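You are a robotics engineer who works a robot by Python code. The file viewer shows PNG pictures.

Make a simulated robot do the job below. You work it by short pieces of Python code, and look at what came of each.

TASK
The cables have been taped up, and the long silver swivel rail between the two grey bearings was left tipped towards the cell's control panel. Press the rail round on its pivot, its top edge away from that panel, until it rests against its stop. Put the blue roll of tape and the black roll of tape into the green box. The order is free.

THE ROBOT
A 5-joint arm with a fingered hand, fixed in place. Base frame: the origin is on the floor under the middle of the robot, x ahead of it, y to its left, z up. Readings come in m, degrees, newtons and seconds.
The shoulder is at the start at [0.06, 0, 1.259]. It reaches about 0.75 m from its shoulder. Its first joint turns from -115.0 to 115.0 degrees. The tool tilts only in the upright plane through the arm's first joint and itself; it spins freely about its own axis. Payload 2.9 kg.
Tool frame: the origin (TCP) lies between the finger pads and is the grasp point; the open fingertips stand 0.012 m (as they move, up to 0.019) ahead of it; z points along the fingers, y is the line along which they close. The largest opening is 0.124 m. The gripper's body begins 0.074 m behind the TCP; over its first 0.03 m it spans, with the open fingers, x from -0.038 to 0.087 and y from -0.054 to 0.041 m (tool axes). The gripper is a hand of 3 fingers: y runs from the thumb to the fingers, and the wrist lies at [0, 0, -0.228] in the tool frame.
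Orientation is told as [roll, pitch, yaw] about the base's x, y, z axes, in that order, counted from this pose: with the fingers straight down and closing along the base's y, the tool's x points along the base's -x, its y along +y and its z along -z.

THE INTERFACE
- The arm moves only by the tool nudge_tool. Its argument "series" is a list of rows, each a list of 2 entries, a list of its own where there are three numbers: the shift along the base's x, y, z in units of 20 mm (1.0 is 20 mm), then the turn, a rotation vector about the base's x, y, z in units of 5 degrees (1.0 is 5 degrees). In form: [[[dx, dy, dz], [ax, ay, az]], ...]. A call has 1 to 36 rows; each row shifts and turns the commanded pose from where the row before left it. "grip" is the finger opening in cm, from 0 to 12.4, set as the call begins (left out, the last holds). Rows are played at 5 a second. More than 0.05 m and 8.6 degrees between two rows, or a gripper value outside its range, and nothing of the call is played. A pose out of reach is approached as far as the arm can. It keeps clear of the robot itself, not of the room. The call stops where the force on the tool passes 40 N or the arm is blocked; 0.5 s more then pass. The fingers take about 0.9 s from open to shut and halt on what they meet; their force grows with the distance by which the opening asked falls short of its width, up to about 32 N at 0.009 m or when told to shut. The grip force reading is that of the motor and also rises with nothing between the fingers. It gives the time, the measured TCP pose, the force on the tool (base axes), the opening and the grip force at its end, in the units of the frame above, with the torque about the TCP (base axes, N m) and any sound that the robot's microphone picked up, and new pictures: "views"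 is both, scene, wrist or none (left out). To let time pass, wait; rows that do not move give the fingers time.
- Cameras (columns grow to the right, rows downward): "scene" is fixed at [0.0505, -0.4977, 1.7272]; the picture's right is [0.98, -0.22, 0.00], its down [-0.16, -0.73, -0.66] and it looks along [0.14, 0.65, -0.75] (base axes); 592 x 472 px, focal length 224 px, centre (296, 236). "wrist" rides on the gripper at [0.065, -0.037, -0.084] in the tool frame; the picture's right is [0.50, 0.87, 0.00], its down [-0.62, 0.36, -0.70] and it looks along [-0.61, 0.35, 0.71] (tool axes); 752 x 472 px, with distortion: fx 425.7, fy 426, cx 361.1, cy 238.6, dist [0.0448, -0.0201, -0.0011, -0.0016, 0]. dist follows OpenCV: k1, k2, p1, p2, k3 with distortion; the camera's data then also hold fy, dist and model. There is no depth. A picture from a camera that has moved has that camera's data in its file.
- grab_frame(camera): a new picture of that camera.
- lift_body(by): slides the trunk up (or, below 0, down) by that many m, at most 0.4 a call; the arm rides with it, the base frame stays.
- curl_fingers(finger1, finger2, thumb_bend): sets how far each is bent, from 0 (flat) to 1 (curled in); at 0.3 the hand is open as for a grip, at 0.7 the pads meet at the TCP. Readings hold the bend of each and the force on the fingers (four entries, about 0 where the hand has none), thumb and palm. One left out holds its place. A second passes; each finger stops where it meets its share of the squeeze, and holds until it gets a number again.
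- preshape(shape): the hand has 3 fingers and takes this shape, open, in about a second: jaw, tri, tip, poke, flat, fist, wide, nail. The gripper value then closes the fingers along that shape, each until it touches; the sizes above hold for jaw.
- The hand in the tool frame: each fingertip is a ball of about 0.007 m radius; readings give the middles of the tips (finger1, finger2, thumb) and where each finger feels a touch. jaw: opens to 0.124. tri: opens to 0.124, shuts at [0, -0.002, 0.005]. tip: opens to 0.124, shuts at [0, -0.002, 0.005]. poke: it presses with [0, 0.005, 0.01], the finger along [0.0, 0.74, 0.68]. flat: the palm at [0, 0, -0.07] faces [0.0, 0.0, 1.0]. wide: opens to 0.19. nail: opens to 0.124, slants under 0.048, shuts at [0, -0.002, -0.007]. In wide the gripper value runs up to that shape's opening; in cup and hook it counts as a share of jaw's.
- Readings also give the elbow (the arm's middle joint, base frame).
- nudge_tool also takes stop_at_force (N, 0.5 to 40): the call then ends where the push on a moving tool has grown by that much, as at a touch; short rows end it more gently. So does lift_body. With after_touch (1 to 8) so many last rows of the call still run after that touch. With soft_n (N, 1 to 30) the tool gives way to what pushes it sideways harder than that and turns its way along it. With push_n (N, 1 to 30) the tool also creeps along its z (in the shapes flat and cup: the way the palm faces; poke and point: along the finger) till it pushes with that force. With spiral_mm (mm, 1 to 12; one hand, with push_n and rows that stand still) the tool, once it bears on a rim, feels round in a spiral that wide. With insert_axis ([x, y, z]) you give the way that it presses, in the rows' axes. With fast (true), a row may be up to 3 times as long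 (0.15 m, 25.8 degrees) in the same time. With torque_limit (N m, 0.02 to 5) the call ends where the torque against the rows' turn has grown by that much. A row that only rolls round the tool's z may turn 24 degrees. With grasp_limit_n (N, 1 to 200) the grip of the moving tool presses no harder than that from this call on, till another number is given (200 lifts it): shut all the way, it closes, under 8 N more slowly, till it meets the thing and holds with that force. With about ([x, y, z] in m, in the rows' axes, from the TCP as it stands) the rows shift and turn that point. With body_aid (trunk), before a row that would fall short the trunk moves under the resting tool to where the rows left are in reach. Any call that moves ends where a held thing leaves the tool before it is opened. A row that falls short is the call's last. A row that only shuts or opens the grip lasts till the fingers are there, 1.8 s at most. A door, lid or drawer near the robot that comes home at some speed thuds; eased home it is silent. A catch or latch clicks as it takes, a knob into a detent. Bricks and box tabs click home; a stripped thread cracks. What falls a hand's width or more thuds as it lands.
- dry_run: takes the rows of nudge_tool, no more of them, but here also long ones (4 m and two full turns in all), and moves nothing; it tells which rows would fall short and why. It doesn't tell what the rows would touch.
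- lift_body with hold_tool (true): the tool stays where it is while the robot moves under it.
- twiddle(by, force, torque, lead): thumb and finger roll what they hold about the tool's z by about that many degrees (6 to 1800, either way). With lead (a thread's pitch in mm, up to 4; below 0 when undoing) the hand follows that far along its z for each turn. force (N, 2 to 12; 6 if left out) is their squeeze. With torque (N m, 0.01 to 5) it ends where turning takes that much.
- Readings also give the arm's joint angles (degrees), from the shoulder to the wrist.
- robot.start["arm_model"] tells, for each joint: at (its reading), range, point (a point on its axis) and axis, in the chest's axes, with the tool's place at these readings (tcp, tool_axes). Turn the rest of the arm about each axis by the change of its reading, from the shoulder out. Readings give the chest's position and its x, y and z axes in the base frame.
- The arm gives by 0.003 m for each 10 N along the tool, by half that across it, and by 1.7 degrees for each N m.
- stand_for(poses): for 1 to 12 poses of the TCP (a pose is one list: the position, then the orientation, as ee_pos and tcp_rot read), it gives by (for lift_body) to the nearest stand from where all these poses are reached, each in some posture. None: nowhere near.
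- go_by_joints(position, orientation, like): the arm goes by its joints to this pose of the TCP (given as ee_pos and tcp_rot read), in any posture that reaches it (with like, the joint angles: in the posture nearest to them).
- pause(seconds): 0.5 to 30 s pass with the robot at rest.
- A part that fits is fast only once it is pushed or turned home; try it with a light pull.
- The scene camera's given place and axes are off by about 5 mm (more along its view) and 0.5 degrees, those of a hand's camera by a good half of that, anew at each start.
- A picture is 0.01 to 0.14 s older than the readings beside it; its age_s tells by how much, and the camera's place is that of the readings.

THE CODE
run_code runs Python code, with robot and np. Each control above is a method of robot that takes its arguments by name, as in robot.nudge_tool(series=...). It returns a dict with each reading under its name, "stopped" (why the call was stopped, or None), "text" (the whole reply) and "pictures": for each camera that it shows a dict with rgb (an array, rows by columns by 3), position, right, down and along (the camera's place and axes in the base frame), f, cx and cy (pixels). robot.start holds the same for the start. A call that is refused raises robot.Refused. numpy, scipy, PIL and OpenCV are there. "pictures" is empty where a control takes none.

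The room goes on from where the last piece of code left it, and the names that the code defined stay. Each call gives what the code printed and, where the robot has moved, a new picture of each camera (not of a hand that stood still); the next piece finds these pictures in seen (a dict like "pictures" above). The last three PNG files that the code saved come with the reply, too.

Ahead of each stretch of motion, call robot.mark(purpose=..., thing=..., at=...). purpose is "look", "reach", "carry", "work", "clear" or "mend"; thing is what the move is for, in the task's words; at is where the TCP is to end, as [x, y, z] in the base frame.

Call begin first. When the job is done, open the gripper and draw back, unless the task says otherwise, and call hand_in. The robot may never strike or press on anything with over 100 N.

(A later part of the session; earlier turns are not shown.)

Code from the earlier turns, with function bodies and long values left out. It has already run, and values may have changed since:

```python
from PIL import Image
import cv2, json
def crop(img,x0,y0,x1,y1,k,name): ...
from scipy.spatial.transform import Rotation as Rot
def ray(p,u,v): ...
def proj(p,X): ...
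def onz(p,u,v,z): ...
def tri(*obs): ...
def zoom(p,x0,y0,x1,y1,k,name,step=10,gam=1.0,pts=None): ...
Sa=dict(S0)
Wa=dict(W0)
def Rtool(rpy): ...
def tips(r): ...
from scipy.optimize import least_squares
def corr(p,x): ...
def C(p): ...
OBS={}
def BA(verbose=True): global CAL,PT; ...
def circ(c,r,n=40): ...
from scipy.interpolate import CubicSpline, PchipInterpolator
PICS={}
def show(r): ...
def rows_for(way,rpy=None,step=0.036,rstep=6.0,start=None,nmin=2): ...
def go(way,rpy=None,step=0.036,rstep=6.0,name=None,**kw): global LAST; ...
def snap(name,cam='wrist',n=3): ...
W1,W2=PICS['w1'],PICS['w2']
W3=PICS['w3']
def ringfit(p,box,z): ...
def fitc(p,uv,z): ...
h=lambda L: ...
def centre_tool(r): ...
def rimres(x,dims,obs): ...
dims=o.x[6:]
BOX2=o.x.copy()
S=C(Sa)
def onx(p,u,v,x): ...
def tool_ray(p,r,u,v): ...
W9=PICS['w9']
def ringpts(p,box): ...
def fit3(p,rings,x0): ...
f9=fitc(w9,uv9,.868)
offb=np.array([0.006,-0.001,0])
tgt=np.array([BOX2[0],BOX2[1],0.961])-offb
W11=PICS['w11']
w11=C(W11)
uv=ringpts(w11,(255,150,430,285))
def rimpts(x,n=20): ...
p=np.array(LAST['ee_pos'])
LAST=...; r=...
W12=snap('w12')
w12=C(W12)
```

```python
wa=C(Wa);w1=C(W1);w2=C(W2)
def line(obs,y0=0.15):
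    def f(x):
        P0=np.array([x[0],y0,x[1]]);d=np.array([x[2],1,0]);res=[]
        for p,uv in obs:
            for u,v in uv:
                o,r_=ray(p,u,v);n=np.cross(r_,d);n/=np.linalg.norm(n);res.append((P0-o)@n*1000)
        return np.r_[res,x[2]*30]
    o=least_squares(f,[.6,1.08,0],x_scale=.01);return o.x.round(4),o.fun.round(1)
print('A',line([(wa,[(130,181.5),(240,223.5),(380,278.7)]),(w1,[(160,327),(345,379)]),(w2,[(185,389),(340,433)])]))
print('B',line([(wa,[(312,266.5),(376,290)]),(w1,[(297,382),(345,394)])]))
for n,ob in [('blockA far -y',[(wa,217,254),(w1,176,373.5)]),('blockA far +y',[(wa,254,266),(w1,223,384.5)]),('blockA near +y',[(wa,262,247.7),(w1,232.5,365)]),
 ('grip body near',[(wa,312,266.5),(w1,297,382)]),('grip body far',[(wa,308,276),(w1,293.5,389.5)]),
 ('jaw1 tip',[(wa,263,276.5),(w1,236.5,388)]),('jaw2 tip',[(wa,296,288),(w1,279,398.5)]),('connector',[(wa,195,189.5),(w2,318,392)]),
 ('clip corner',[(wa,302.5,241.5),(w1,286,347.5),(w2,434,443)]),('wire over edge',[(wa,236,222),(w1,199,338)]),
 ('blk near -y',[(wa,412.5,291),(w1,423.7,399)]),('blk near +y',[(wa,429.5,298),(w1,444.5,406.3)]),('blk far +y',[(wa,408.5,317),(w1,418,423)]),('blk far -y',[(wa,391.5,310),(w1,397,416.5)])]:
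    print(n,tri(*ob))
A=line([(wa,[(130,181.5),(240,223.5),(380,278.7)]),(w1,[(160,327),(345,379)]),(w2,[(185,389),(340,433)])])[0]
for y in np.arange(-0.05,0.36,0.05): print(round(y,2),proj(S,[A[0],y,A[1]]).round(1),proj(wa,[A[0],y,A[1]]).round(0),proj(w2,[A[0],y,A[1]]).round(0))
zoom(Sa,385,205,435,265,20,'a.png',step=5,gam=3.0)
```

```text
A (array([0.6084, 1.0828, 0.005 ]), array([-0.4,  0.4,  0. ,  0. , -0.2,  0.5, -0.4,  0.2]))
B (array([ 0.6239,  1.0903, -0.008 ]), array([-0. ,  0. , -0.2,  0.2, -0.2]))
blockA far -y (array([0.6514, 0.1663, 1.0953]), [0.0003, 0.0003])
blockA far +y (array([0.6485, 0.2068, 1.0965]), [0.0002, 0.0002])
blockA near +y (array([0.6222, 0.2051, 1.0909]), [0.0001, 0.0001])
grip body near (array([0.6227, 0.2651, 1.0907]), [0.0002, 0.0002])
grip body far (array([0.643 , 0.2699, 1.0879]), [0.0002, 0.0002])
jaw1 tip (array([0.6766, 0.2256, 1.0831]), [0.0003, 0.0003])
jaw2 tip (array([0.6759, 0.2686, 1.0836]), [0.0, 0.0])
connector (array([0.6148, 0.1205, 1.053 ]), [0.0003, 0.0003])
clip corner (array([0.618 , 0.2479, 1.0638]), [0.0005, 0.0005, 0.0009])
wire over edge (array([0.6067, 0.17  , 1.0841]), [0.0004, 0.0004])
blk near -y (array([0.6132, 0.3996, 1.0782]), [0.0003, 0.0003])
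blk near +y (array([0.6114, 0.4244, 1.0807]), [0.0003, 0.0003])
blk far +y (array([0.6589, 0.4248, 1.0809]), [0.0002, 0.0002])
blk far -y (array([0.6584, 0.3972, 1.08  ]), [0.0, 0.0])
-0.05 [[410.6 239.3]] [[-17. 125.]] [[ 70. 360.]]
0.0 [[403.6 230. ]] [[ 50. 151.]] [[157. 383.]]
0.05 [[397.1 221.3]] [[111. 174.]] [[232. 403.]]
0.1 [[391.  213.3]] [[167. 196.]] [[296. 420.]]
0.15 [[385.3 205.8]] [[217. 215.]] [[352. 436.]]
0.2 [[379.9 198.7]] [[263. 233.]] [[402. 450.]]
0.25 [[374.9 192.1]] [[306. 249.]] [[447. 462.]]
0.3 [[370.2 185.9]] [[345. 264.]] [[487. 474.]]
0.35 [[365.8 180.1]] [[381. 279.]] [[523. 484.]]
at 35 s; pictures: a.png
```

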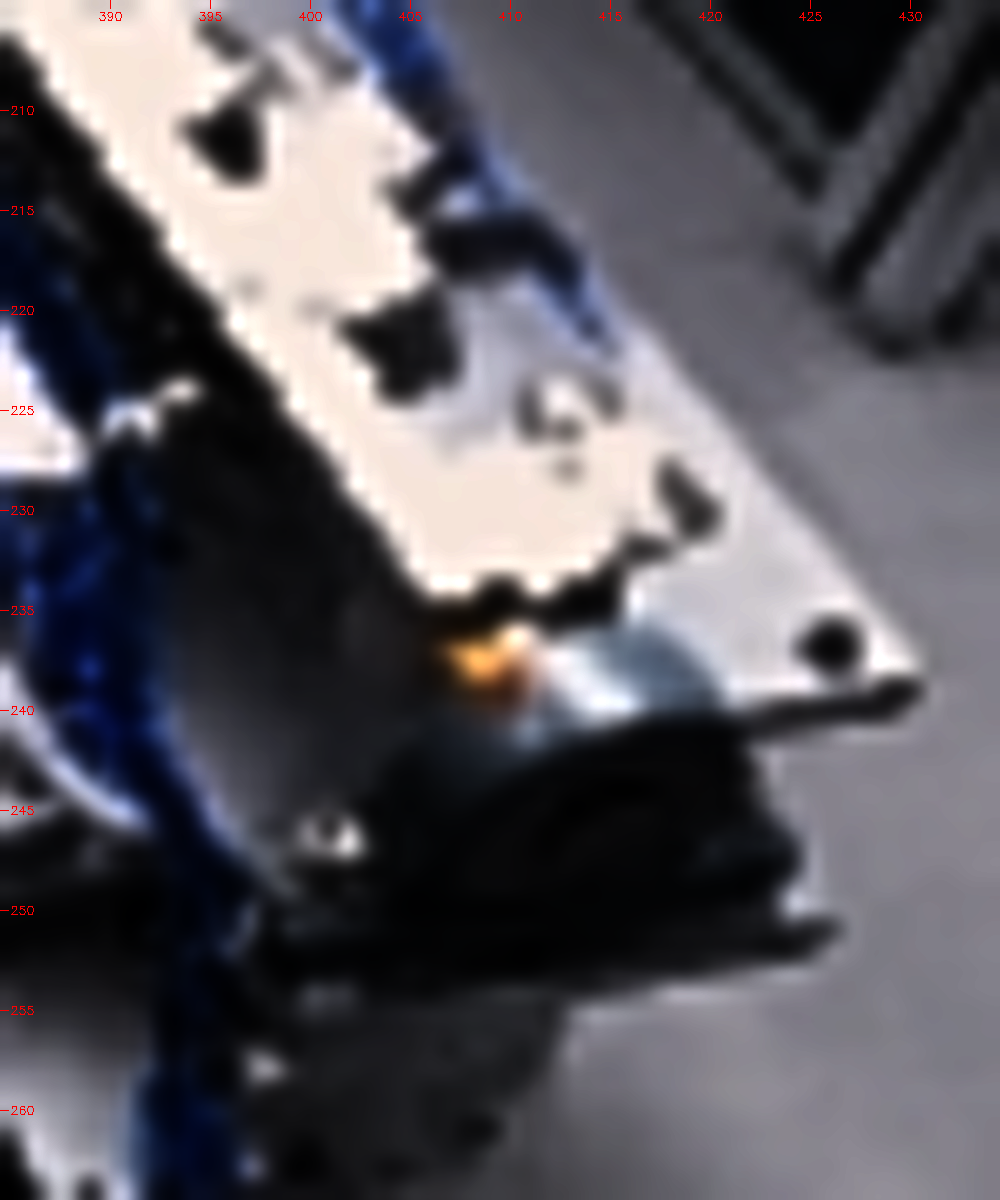

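```python
def curve(p,uv,q,uvq):
    uvq=np.array(uvq,float);t=np.linspace(0,len(uvq)-1,200)
    Q=np.stack([np.interp(t,range(len(uvq)),uvq[:,i]) for i in (0,1)],1)
    for u,v in uv:
        c=[tri((p,u,v),(q,a,b)) for a,b in Q];X,e=min(c,key=lambda k:sum(k[1]));print('  ',X.round(3),e)
print('thin tube');curve(wa,[(240,183),(265,199),(300,216),(320,228),(340,248)],w1,[(200,280),(230,295),(270,311),(300,323),(320,342),(342,353)])
print('thick cable');curve(wa,[(190,131),(220,149),(250,158),(290,160),(340,171)],w1,[(125,245),(160,259),(195,271),(240,269),(280,265),(330,269),(370,279)])
print('cable -y');curve(w2,[(150,300),(180,320),(208,331),(240,343),(268,350),(320,365)],S,[(372,213),(377,220),(383,227),(387,234),(390,240),(393,246),(395,252)])
print('sensor',tri((wa,272,338),(S,392.5,174)),tri((wa,270,367),(S,392.5,167.5)),tri((wa,327,383),(S,384.5,159)))
print('cyan');curve(wa,[(230,353),(210,346),(190,341),(170,345)],S,[(395,171),(399,176),(404,180),(412,182),(419,181),(422,179)])
print('sensor bracket',[onx(w2,u,v,.61).round(3) for u,v in [(237,378),(262,401),(261,387),(250,408),(194.5,372)]])
print('beam end',onx(S,429,181,.72).round(3),onx(S,433,172.5,.72).round(3))
```

```text
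thin tube
   [0.591 0.16  1.042] [0.0, 0.0]
   [0.599 0.191 1.041] [0.0, 0.0]
   [0.599 0.234 1.045] [0.0001, 0.0001]
   [0.598 0.26  1.052] [0.0001, 0.0001]
   [0.618 0.297 1.05 ] [0.0001, 0.0001]
thick cable
   [0.524 0.101 1.083] [0.0001, 0.0001]
   [0.532 0.128 1.079] [0.0001, 0.0001]
   [0.529 0.155 1.077] [0.0001, 0.0001]
   [0.522 0.191 1.063] [0.0, 0.0]
   [0.523 0.246 1.041] [0.0002, 0.0002]
cable -y
   [ 0.536 -0.029  1.075] [0.0001, 0.0001]
   [ 0.533 -0.012  1.082] [0.0001, 0.0001]
   [0.535 0.004 1.082] [0.0, 0.0]
   [0.536 0.024 1.082] [0.0001, 0.0001]
   [0.539 0.042 1.079] [0.0, 0.0]
   [0.533 0.075 1.081] [0.0002, 0.0002]
sensor (array([0.6637, 0.2466, 1.1713]), [0.003, 0.003]) (array([0.6519, 0.2461, 1.2074]), [0.0009, 0.0009]) (array([0.6411, 0.303 , 1.2156]), [0.0023, 0.0023])
cyan
   [0.79  0.233 1.125] [0.0, 0.0]
   [0.659 0.187 1.198] [0.0, 0.0]
   [0.667 0.17  1.194] [0.0001, 0.0001]
   [0.633 0.152 1.221] [0.0, 0.0]
sensor bracket [array([0.61 , 0.05 , 1.064]), array([0.61 , 0.072, 1.075]), array([0.61 , 0.069, 1.065]), array([0.61 , 0.064, 1.082]), array([0.61 , 0.02 , 1.068])]
beam end [0.72  0.102 1.226] [0.72  0.104 1.263]
at 35 s; pictures: none, as the robot has not moved
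```

```python
def Rof(P,tilt,spin):
    az=np.degrees(np.arctan2(P[1]-0.001,P[0]-0.0605))
    return Rot.from_euler('ZYZ',[az,-tilt,spin],degrees=True)
def ts_of(r):
    P=r['ee_pos'];az=np.degrees(np.arctan2(P[1]-0.001,P[0]-0.0605))
    M=(Rot.from_euler('z',-az,degrees=True)*Rot.from_euler('xyz',r['tcp_rot'],degrees=True))
    z=M.apply([0,0,1]);tilt=np.degrees(np.arctan2(-z[0],z[2]))
    x=(Rot.from_euler('y',tilt,degrees=True)*M).apply([1,0,0]);return tilt,np.degrees(np.arctan2(x[1],x[0]))
def rows5(way,tilt,spin,step=0.036,rstep=8.0,start=None,nmin=2):
    r=start or LAST;t0,s0=ts_of(r)
    P=np.array([r['ee_pos']]+list(way),float)
    d=np.r_[0,np.cumsum(np.linalg.norm(np.diff(P,axis=0),axis=1)+1e-9)];sp=PchipInterpolator(d,P,axis=0)
    for n in range(nmin,37):
        t=np.linspace(0,1,n+1);e=0.5*t+0.5*(3*t*t-2*t**3);X=sp(e*d[-1])
        Rs=Rot.concatenate([Rof(x,t0+(tilt-t0)*k,s0+(spin-s0)*k) for x,k in zip(X,e)])
        dX=np.diff(X,axis=0);dR=np.degrees((Rs[1:]*Rs[:-1].inv()).as_rotvec())
        if np.linalg.norm(dX,axis=1).max()<=step and np.linalg.norm(dR,axis=1).max()<=rstep: break
    return [[(a/0.02).tolist(),(b/5).tolist()] for a,b in zip(dX,dR)]
robot.mark(purpose='clear',thing='green box',at=[0.418,0.131,1.10])
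r=robot.lift_body(by=0.14);LAST=r;show(r);print(ts_of(r))
snap('w13')
rows=rows5([[0.47,0.16,1.135],[0.545,0.195,1.135]],27,-108);print(len(rows))
print(robot.dry_run(series=rows+rows5([[0.64,0.197,1.088]],27,-108,start={'ee_pos':[0.545,0.195,1.135],'tcp_rot':Rof([0.545,0.195,1.135],27,-108).as_euler('xyz',degrees=True)}))['text'])
```

```text
{'t': 37.4, 'stopped': None, 'ee_pos': [0.416, 0.1314, 1.0996], 'tcp_rot': [-0.2, -0.4, 30.0], 'ft_force': [-0.4, -0.3, -0.4], 'ft_torque': [0.03, 0.0, 0.0], 'gripper_width': 0.0522, 'finger_force': 0.0, 'finger forces': [0.1, 0.0, 0.0, 0.1, 0.0, 0.0], 'bend': [0.53, 0.47, 0.45], 'joint angles': [-20.1, 36.6, 0.0, 101.5, 0.0, 41.3, -100.0]}
(np.float64(0.42833166327930494), np.float64(9.85635157541639))
19
every row is in reach
fingertips at the last pose, as now bent (base frame): [[0.657, 0.226, 1.095], [0.664, 0.162, 1.088], [0.604, 0.199, 1.065]]
at 37 s; pictures: scene, wrist
```

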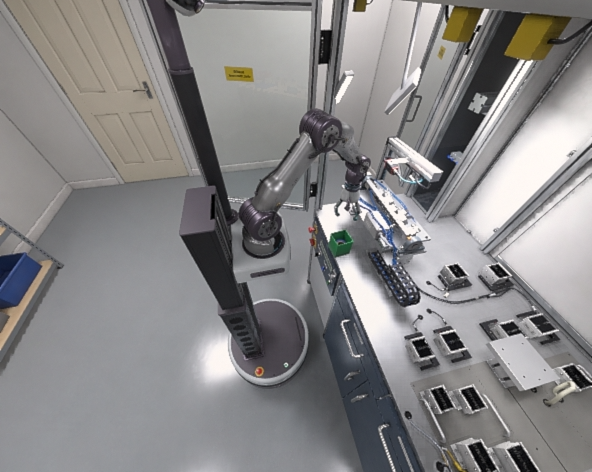

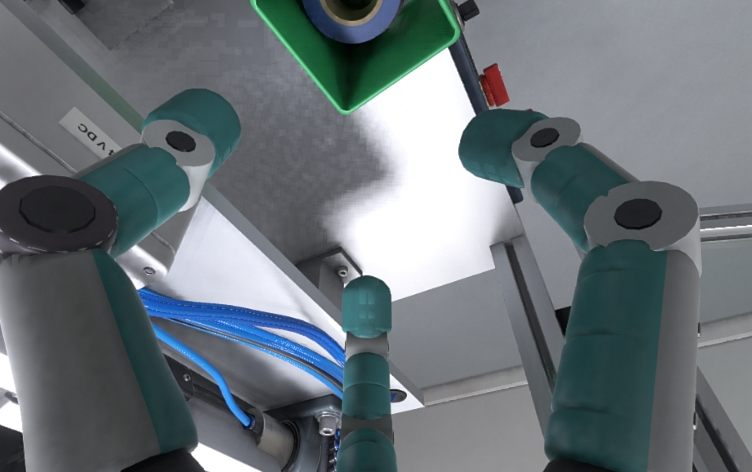

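```python
robot.mark(purpose='reach',thing='silver swivel rail',at=[0.598,0.197,1.075])
r=robot.nudge_tool(series=rows);LAST=r;show(r);print(ts_of(r))
if r['stopped'] is None:
    r=robot.preshape(shape='poke');LAST=r;print(r['text']);print(tips(r))
W14=snap('w14');S14=snap('s14','scene',5)
Image.fromarray(cv2.resize(W14['rgb'],None,fx=2,fy=2,interpolation=cv2.INTER_CUBIC)).save('a.png')
zoom(S14,335,135,440,260,9,'b.png',gam=1.3)
```

```text
{'t': 42.1, 'stopped': None, 'ee_pos': [0.5454, 0.1954, 1.1362], 'tcp_rot': [25.8, 7.8, -84.3], 'ft_force': [-0.2, -0.4, -0.9], 'ft_torque': [0.01, -0.02, -0.01], 'gripper_width': 0.0522, 'finger_force': 0.1, 'finger forces': [0.1, 0.0, 0.0, 0.0, 0.0, 0.0], 'bend': [0.53, 0.47, 0.45], 'joint angles': [-21.8, 41.9, 0.0, 86.6, 0.0, 24.5, 17.9]}
(np.float64(26.87499814907166), np.float64(-107.88520453380136))
t: 43.7
ee_pos: [0.5454, 0.1954, 1.1363]
tcp_rot: [25.8, 7.8, -84.3]
ft_force: [0.1, -0.4, 0.9]
ft_torque: [0.03, 0.02, 0.01]
gripper_width: 0.0
finger_force: 0.0
shape: poke
bend: [0.78, 0.78, 0.93]
finger forces: [0.0, 0.0, 0.0, 0.0, 0.0, 0.0]
fingertips: [[0.0125, 0.007, -0.0246], [-0.0118, 0.0072, -0.0254], [-0.0002, 0.0033, 0.0038]]
joint angles: [-21.8, 41.9, 0.0, 86.6, 0.0, 24.5, 17.9]
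elbow: [0.2631, 0.081, 1.4541]
trunk travel left (down, up): [-0.8, 0.19]
chest position: [0.0009, 0.0019, 1.2572]
chest axes: [[1.0, 0.0, -0.0008], [0.0, 1.0, -0.0018], [0.0008, 0.0018, 1.0]]
[[0.54012692 0.20388329 1.1629578 ]
 [0.54236165 0.17980144 1.16045974]
 [0.54999499 0.19593023 1.13430627]]
at 44 s; pictures: scene, wrist, a.png, b.png
```

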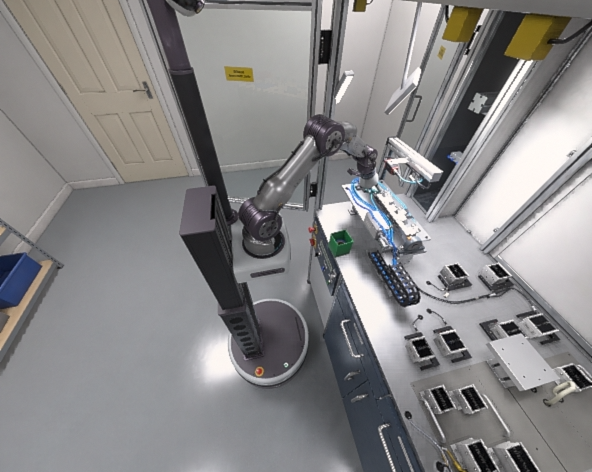

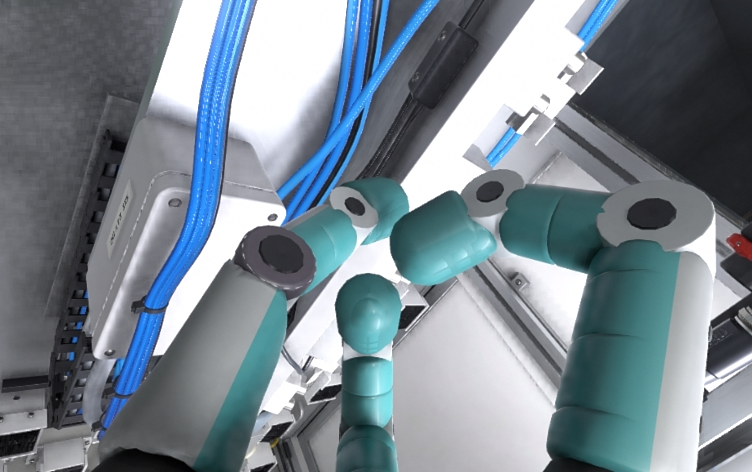

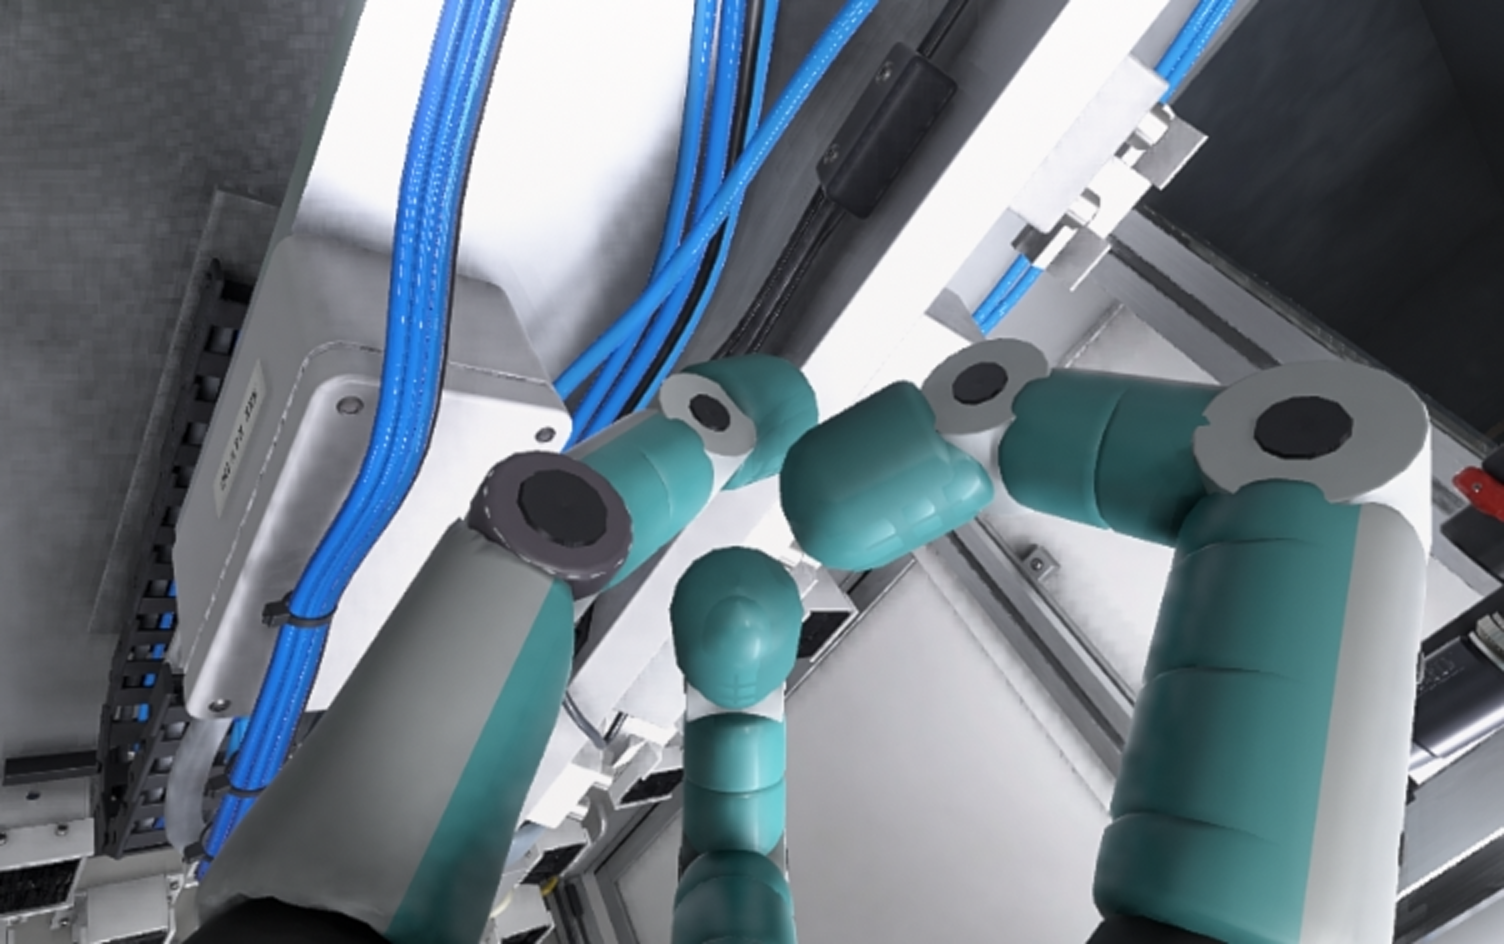

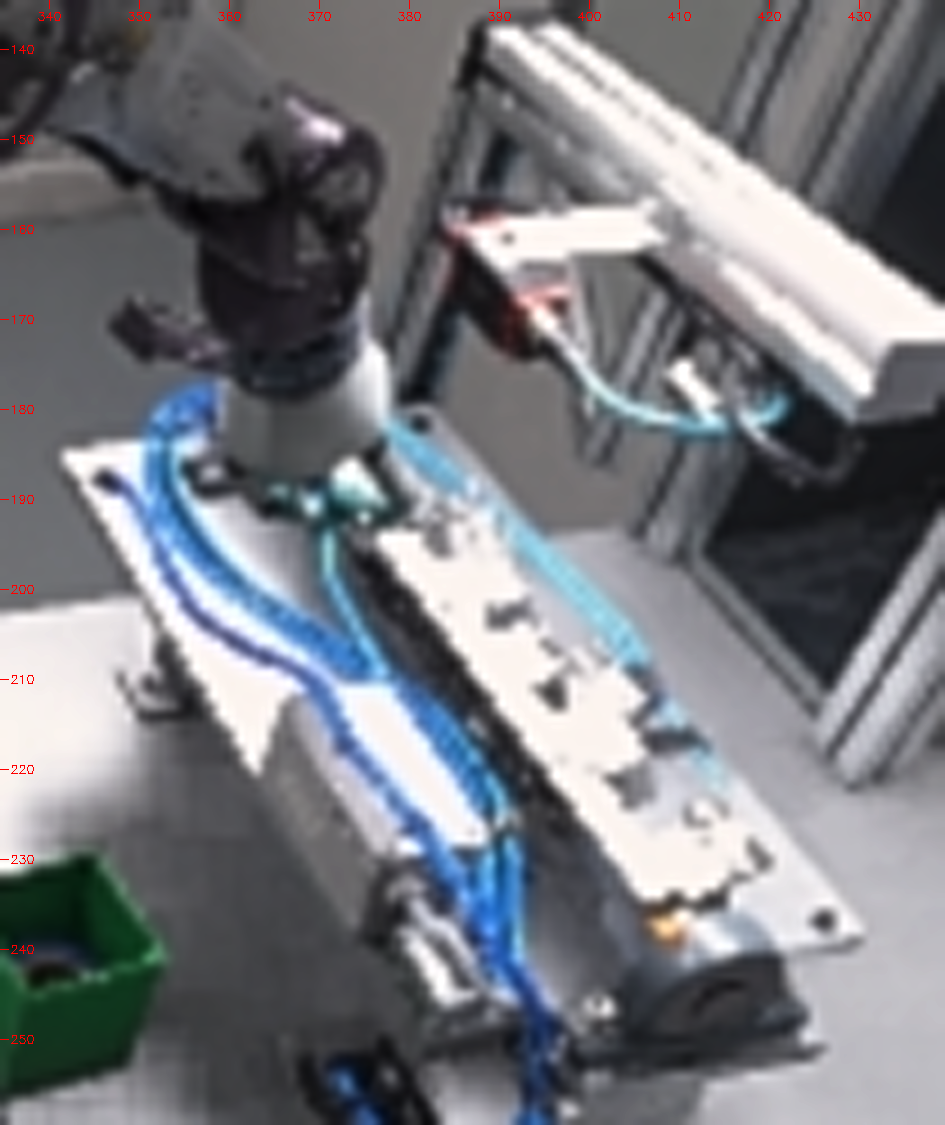

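```python
w14=C(W14)
obA=[(wa,[(130,181.5),(240,223.5),(380,278.7)]),(w1,[(160,327),(345,379)]),(w2,[(185,389),(340,433)]),(w14,h([(1066,2),(930,188),(802,367),(567,684)]))]
obB=[(wa,[(312,266.5),(376,290)]),(w1,[(297,382),(345,394)]),(w14,h([(1168,2),(1130,55),(1010,205),(925,313)]))]
A=line(obA,.197);B=line(obB,.197);print(A,B);A=A[0];B=B[0]
print('tilt',np.degrees(np.arctan2(B[1]-A[1],B[0]-A[0])),np.hypot(*(B-A)[:2]))
print('jaw2',tri((wa,296,288),(w1,279,398.5),(w14,604,69)),'jaw1',tri((wa,263,276.5),(w1,236.5,388),(w14,536,145)))
print('clip',tri((wa,302.5,241.5),(w1,286,347.5),(w14,478,44)),tri((w1,252,338),(w14,432,109)))
for u,v in [(281,254),(354.5,205.5)]:
    o_,d_=tool_ray(w14,LAST,u,v);q=o_+d_*(0.0095-o_[0])/d_[0];q[0]=0;print(q.round(4),(Rtool(LAST['tcp_rot'])@q+LAST['ee_pos']-tips(LAST)[2]).round(4))
W13=PICS['w13'];zoom(W13,170,370,420,472,6,'a.png')
zoom(W14,380,0,640,200,6,'b.png',step=20,gam=2)
```

```text
(array([0.6117, 1.0817, 0.0036]), array([ 1.1,  1.8,  1.2,  0.6,  0.3,  0.9, -0.2, -1.3, -1.3, -1.8, -1.3,
        0.1])) (array([ 0.6276,  1.0903, -0.034 ]), array([ 1.5,  0.1,  0.8,  0.7, -1.1, -1.5, -0.6, -0. , -1. ]))
tilt 28.408091308319925 0.018076780686836907
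jaw2 (array([0.667 , 0.2647, 1.0904]), [0.0009, 0.0023, 0.0021]) jaw1 (array([0.6692, 0.2235, 1.0888]), [0.0008, 0.0019, 0.0018])
clip (array([0.6115, 0.2449, 1.0702]), [0.0011, 0.0026, 0.0032]) (array([0.6152, 0.2133, 1.0677]), [0.0022, 0.0022])
[ 0.     -0.0223 -0.0312] [-0.0379 -0.0064  0.0202]
[ 0.     -0.0075 -0.0088] [-0.0151 -0.0022  0.0066]
at 44 s; pictures: a.png, b.png
```

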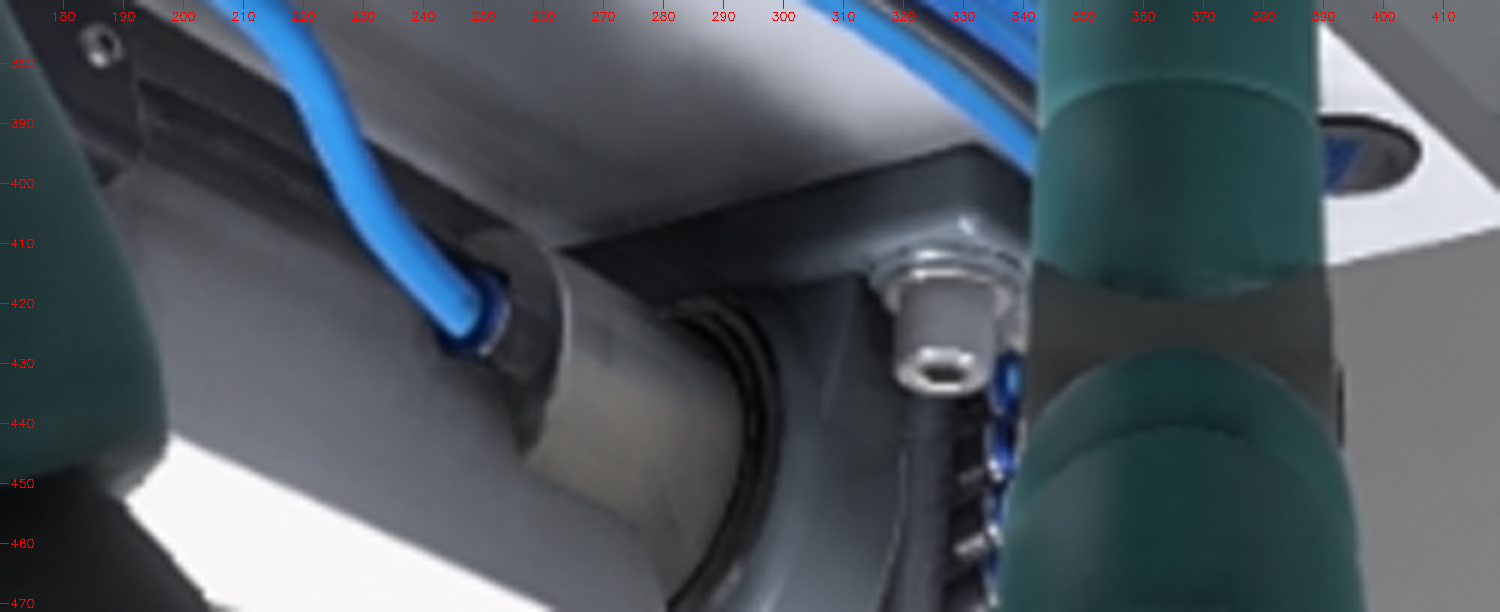

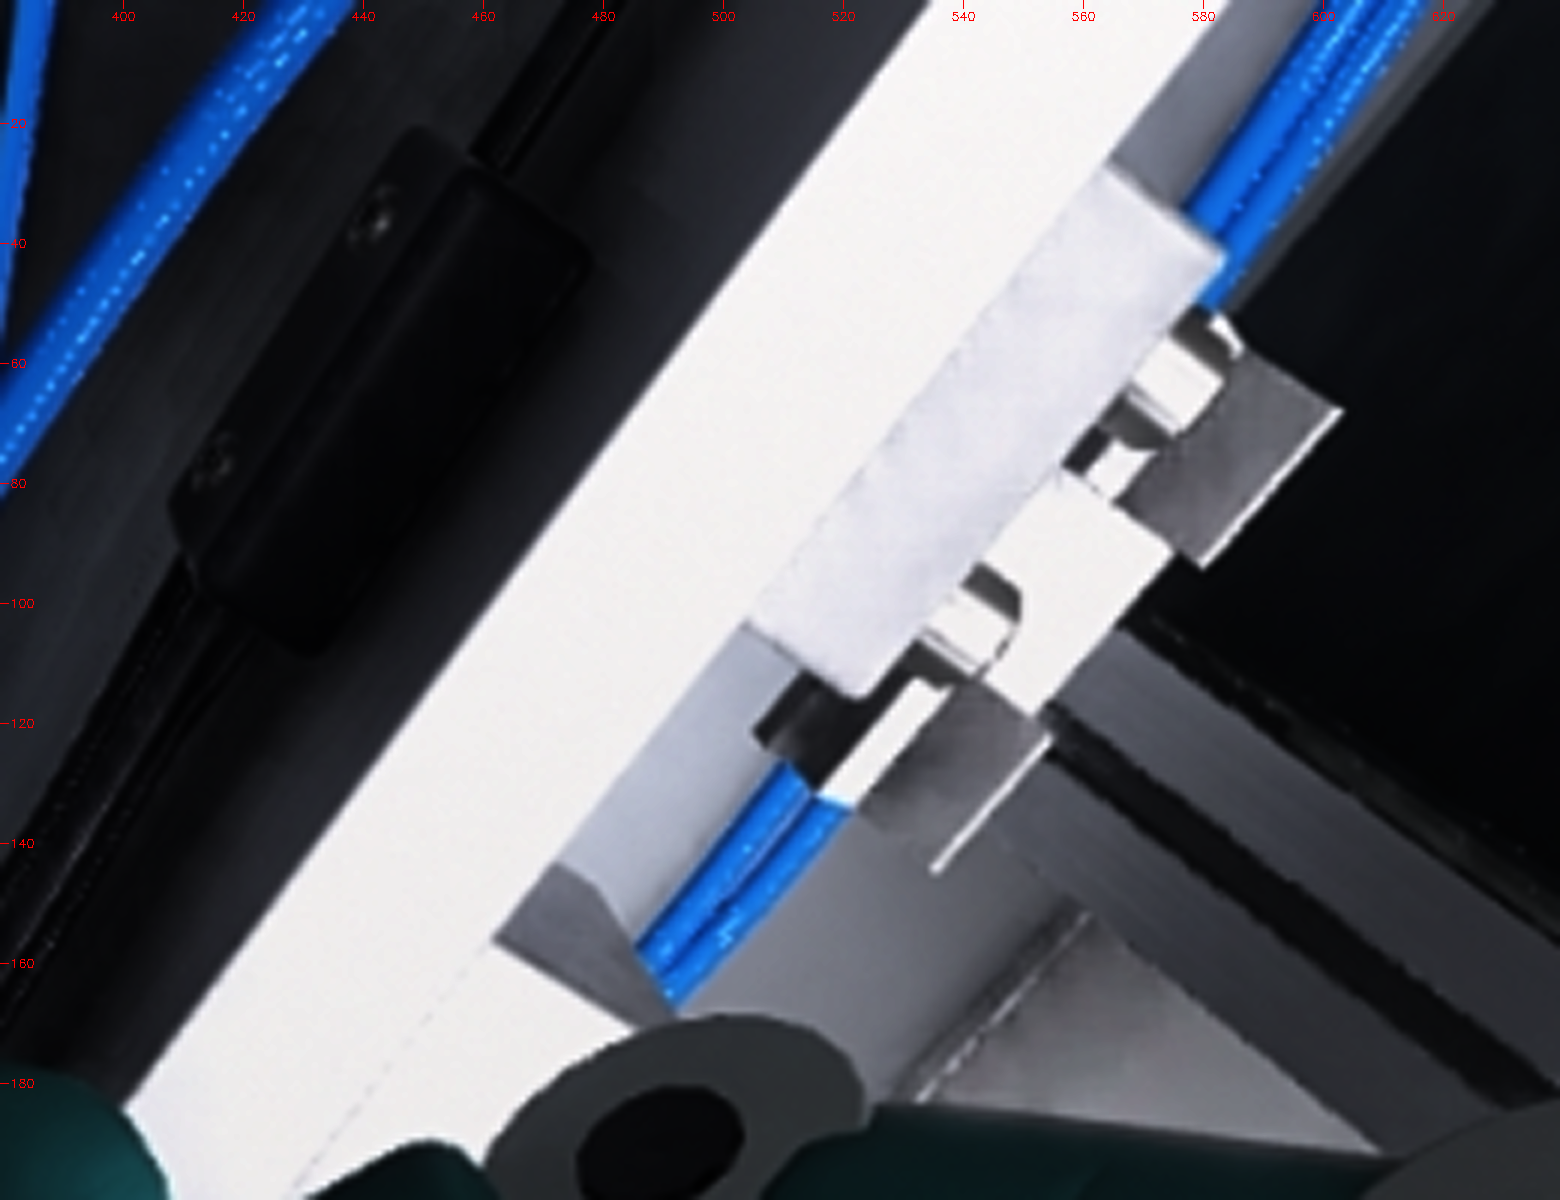

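```python
OBS['jscrew1']=[(Wa,239.7,142.3),(W1,198.5,250.5),(W2,411.7,371),(W14,174.7,202.5),(W13,149,271)]
OBS['jscrew2']=[(Wa,226,174.7),(W1,182.5,284.3),(W14,272.5,217)]
OBS['jscrew3']=[(W2,285,322.5),(W14,109.5,352.5)]
OBS['tray corner']=[(Wa,224,41),(W1,190,97),(W2,345,176),(W14,108.5,94.5)]
OBS['tray -y']=[(W2,50,6.5),(W3,403.5,312.5),(W9,219,189.5)]
OBS['jaw2']=[(Wa,296,288),(W1,279,398.5),(W14,603,68)]
OBS['jaw1']=[(Wa,261.7,276.5),(W1,236.3,388),(W14,535,144.7)]
OBS['blockA near']=[(Wa,262,247.7),(W1,232.5,365),(W14,461.7,156)]
OBS['clipscrew']=[(W1,284.3,329.3),(W14,441.5,35),(W13,186,377.3),(W2,432,422.5)]
OBS['clipscrew2']=[(W1,264,322.7),(W14,415,76),(W2,415,416.3)]
OBS['bearing bolt']=[(Wa,405.2,252.7),(W1,414,350.5),(W2,544,440),(W13,326.5,431.5)]
BA()
wa,w1,w2,w14,w13=C(Wa),C(W1),C(W2),C(W14),C(W13)
obA=[(wa,[(130,181.5),(240,223.5),(380,278.7)]),(w1,[(160,327),(345,379)]),(w2,[(185,389),(340,433)]),(w14,[(533,0.5),(465,93.5),(400.5,183),(283.5,342)]),(w13,[(198,442),(258,470)])]
obB=[(wa,[(312,266.5),(376,290)]),(w1,[(297,382),(345,394)]),(w14,[(583.5,0.5),(564,26),(504,103),(461.7,156)])]
A=line(obA,.197);B=line(obB,.197);print(A,B);A=A[0];B=B[0]
print('tilt',np.degrees(np.arctan2(B[1]-A[1],B[0]-A[0])),np.hypot(*(B-A)[:2]))
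```

```text
cal [ 0.0026  0.0084  0.0029  0.0021 -0.0035 -0.0004  0.0024 -0.0033 -0.007
 -0.0023  0.001  -0.0017] cost 19.98751730032225
plate corner [0.5182 0.4192 1.0178] [[0.2, 0.1], [0.5, -0.3], [-0.2, 0.2]]
hole [0.5306 0.3844 1.0211] [[0.2, 0.2], [0.2, -0.3], [0.0, 0.3]]
blk near -y [0.6021 0.3863 1.0888] [[0.2, -0.2], [0.1, -0.3]]
blk near +y [0.6083 0.4167 1.0844] [[-0.4, 0.5], [-0.1, 0.5]]
blk far +y [0.6636 0.4239 1.0762] [[0.0, -0.0], [0.0, -0.1]]
blk far -y [0.6609 0.3946 1.0773] [[0.1, -0.1], [0.0, -0.1]]
bolt far [0.739  0.3998 1.0198] [[-0.0, 0.0], [-0.0, 0.0]]
box +x+y [0.4799 0.1602 0.9399] [[0.2, 0.1], [0.1, 0.6], [-0.4, -0.1], [0.5, -0.3]]
box +x-y [0.4764 0.083  0.9421] [[0.2, 0.4], [0.4, -0.2], [-0.5, 0.5], [0.4, -0.2]]
foot bolt [0.5863 0.3751 0.8639] [[-0.3, -0.5], [0.4, 0.4], [-0.5, -0.4], [-0.2, -0.1]]
rail end near [0.6092 0.3464 1.0815] [[-0.0, 0.0], [-0.0, 0.0]]
jbox corner [0.5187 0.1427 1.0682] [[-0.5, 0.2], [-0.2, 0.3]]
camscrew [0.6591 0.2781 1.2177] [[-0.1, 0.2], [0.0, 0.2]]
box -x+y [0.4024 0.1619 0.9411] [[0.2, -0.4], [0.3, -0.5], [-0.3, 0.2]]
box -x-y [0.3987 0.0835 0.9457] [[-0.1, -0.0], [-0.0, 0.0]]
jscrew1 [0.5246 0.1384 1.0675] [[0.7, 0.3], [-0.8, -0.8], [-0.0, -0.6], [-0.2, -0.3], [-0.3, 1.0]]
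jscrew2 [0.5674 0.1386 1.0679] [[0.3, 0.6], [-0.2, -0.3], [-0.1, 0.0]]
bearing bolt [0.5908 0.3721 1.0409] [[0.4, -0.1], [-0.1, -0.3], [-1.0, -0.2], [0.4, 0.9]]
tray corner [0.5325 0.0807 0.8811] [[-0.4, 0.6], [-0.6, -0.9], [-0.1, 0.9], [-0.2, -0.9]]
tray -y [ 0.5325 -0.1693  0.8808] [[-0.1, 1.0], [1.3, 0.1], [-0.3, -0.5]]
jscrew3 [0.5245 0.0402 1.0675] [[0.1, -0.1], [0.1, 0.1]]
jaw2 [0.6758 0.2646 1.0838] [[0.3, 0.1], [-0.2, 0.0], [-0.1, -0.0]]
jaw1 [0.678  0.2213 1.0824] [[0.7, 0.1], [-0.4, -0.4], [0.1, 0.1]]
blockA near [0.6294 0.2029 1.0856] [[0.1, 0.9], [0.5, -1.9], [0.1, 0.5]]
clipscrew [0.6123 0.2374 1.0485] [[-0.6, -0.6], [0.2, 0.1], [0.7, 2.1], [-0.6, -1.2]]
clipscrew2 [0.6119 0.2175 1.0489] [[-0.3, -0.1], [0.1, 0.0], [0.3, -0.1]]
(array([6.0880e-01, 1.0826e+00, 1.0000e-04]), array([-0.4,  0.3, -0.2, -0.5, -0.5,  0.1, -0.7,  0.1,  0.2,  0. ,  0.5,
        0.6,  0.4,  0. ])) (array([ 0.6224,  1.0908, -0.0055]), array([-0.3,  0.1, -0.4,  0.2,  0.2,  0. , -0. ,  0.3, -0.2]))
tilt 31.087505323480038 0.0158808060248842
at 44 s; pictures: none, as the robot has not moved
```

```python
Rt=Rtool(LAST['tcp_rot']);tp=tips(LAST)[2]
n1=np.array([0.5,-0.866,0])
for u,v in [(490,191),(652,213)]:
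    o_,d_=tool_ray(w14,LAST,u,v);q=o_+d_*(0.0085-o_@n1)/(d_@n1)-0.0085*n1
    for sg in (1,-1):
        qq=q*[sg,1,1];print(qq.round(4),(Rt@qq+LAST['ee_pos']-tp).round(4))
print(tips(LAST)-tp, tp-LAST['ee_pos'])
```

```text
[ 0.0273  0.0158 -0.0168] [-0.0001  0.0241  0.0275]
[-0.0273  0.0158 -0.0168] [ 0.0052 -0.0298  0.0201]
[ 0.0454  0.0262 -0.0356] [-0.0004  0.0392  0.0512]
[-0.0454  0.0262 -0.0356] [ 0.0085 -0.0504  0.0389]
[[-0.00986807  0.00795306  0.02865153]
 [-0.00763334 -0.0161288   0.02615347]
 [ 0.          0.          0.        ]] [ 0.00459499  0.00053023 -0.00199373]
at 44 s; pictures: none, as the robot has not moved
```

```python
tipT=np.array(LAST['fingertips'][2])
def tcp_for(tip,tilt=38,spin=-108):
    tip=np.array(tip);return tip-Rof(tip,tilt,spin).as_matrix()@np.diag([-1.,1,-1])@tipT
rows=rows5([tcp_for([0.573,0.193,1.092]),tcp_for([0.592,0.192,1.0745])],38,-108,step=0.014,rstep=3);print(len(rows))
r=robot.nudge_tool(series=rows);LAST=r;show(r);print(tips(r))
W15=snap('w15');w15=C(W15)
L=lambda P:[[P[0],y,P[1]] for y in np.linspace(0,.35,71)]
zoom(W15,150,0,752,400,2.5,'a.png',step=20,pts=proj(w15,L(A)+L(B)))
```

```text
7
{'t': 45.6, 'stopped': None, 'ee_pos': [0.5877, 0.1901, 1.0751], 'tcp_rot': [36.7, 10.8, -84.5], 'ft_force': [-0.7, -1.7, 0.4], 'ft_torque': [-0.02, -0.02, 0.0], 'gripper_width': 0.0, 'finger_force': 0.0, 'finger forces': [0.1, 0.0, 0.0, 0.1, 0.0, 0.0], 'bend': [0.78, 0.78, 0.9], 'joint angles': [-19.8, 52.2, 0.0, 89.3, 0.0, 0.4, 17.9]}
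[[0.5771727  0.19758928 1.10384416]
 [0.57927892 0.17028558 1.09848021]
 [0.59036232 0.19175652 1.07152957]]
at 46 s; pictures: scene, wrist, a.png
```

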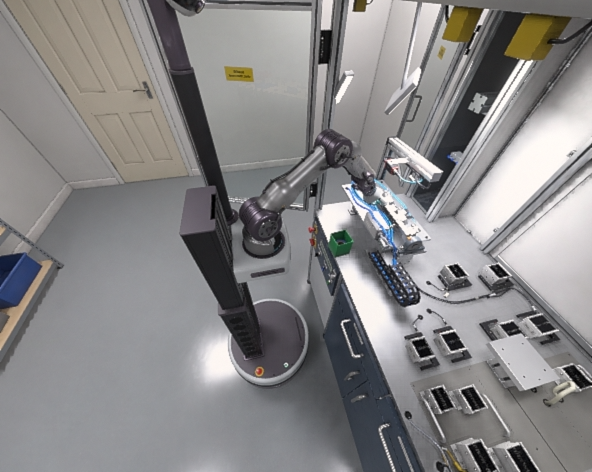

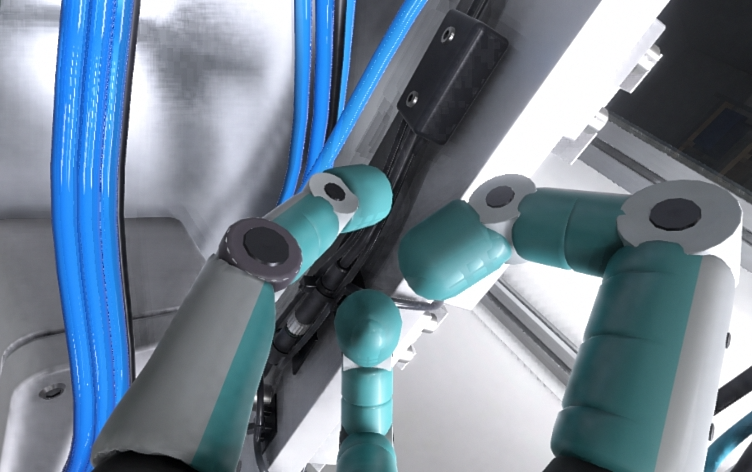

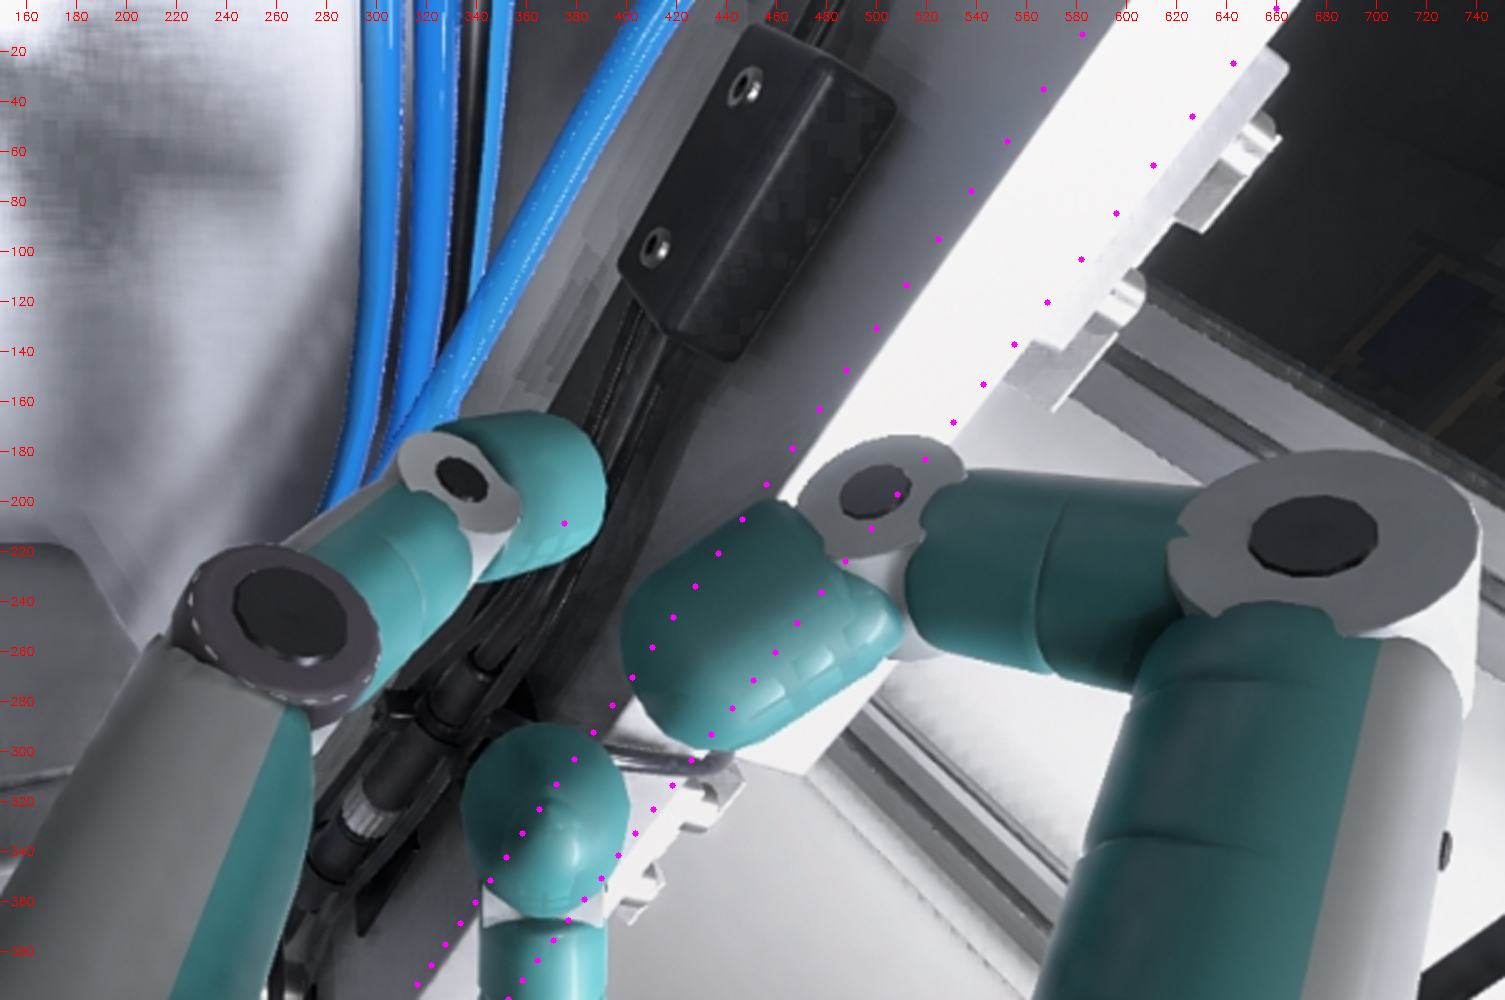

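```python
AX=np.array([0.635,1.053])
t0=tips(LAST)[2]
a=np.radians(np.linspace(-53.5,-12,19));rad=np.linspace(0.0378,0.0352,19)
arc=np.stack([AX[0]+rad*np.sin(a),0.192+0*a,AX[1]+rad*np.cos(a)],1)
path=np.vstack([np.linspace(t0,arc[0],6)[:-1],arc]);print(path[[0,5,10,15,-1]].round(4))
rows=[[(d/0.02).tolist(),[0,0,0]] for d in np.diff(path,axis=0)]
robot.mark(purpose='work',thing='silver swivel rail',at=(arc[14]-t0+LAST['ee_pos']).round(4).tolist())
r=robot.nudge_tool(series=rows,stop_at_force=10);LAST=r;print(r['text']);print(tips(r))
W16=snap('w16');w16=C(W16)
def rotp(P,deg):
    c,s_=np.cos(np.radians(deg)),np.sin(np.radians(deg));d=np.array(P[:2])-AX;return AX+[c*d[0]+s_*d[1],-s_*d[0]+c*d[1]]
zoom(W16,150,0,752,400,2.5,'a.png',step=20,pts=proj(w16,L(rotp(A,30))+L(rotp(B,30))))
```

```text
[[0.5904 0.1918 1.0715]
 [0.6046 0.192  1.0755]
 [0.6102 0.192  1.0806]
 [0.6166 0.192  1.0843]
 [0.6277 0.192  1.0874]]
t: 49.6
ee_pos: [0.6089, 0.1923, 1.0843]
tcp_rot: [36.1, 10.3, -84.8]
ft_force: [-5.0, -0.1, -4.9]
ft_torque: [0.0, 0.04, -0.01]
gripper_width: 0.0
finger_force: 0.1
shape: poke
bend: [0.78, 0.78, 0.91]
finger forces: [0.1, 0.1, 0.0, 0.0, 6.5, 0.1]
fingertips: [[0.0137, 0.0081, -0.0272], [-0.0142, 0.0076, -0.0274], [0.0001, 0.0014, 0.0047]]
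touch: [-, -, [0.0008, 0.006, 0.0054]]
joint angles: [-19.1, 54.4, 0.0, 80.3, 0.0, 7.9, 17.3]
elbow: [0.303, 0.0842, 1.403]
joints allow a turn about the tool's z of: [150.0, -190.0]
trunk travel left (down, up): [-0.799, 0.191]
chest position: [0.0005, 0.0023, 1.2572]
chest axes: [[1.0, 0.0, -0.0005], [-0.0001, 1.0, -0.002], [0.0005, 0.002, 1.0]]
stopped in row 18: the force on the tool changed by as much as was asked; the commanded pose now lies on the row's line, as far along as the tool got
[[0.59866943 0.20010118 1.11306833]
 [0.60063549 0.17274015 1.10794889]
 [0.61272727 0.19328082 1.08139311]]
at 50 s; pictures: scene, wrist, a.png
```

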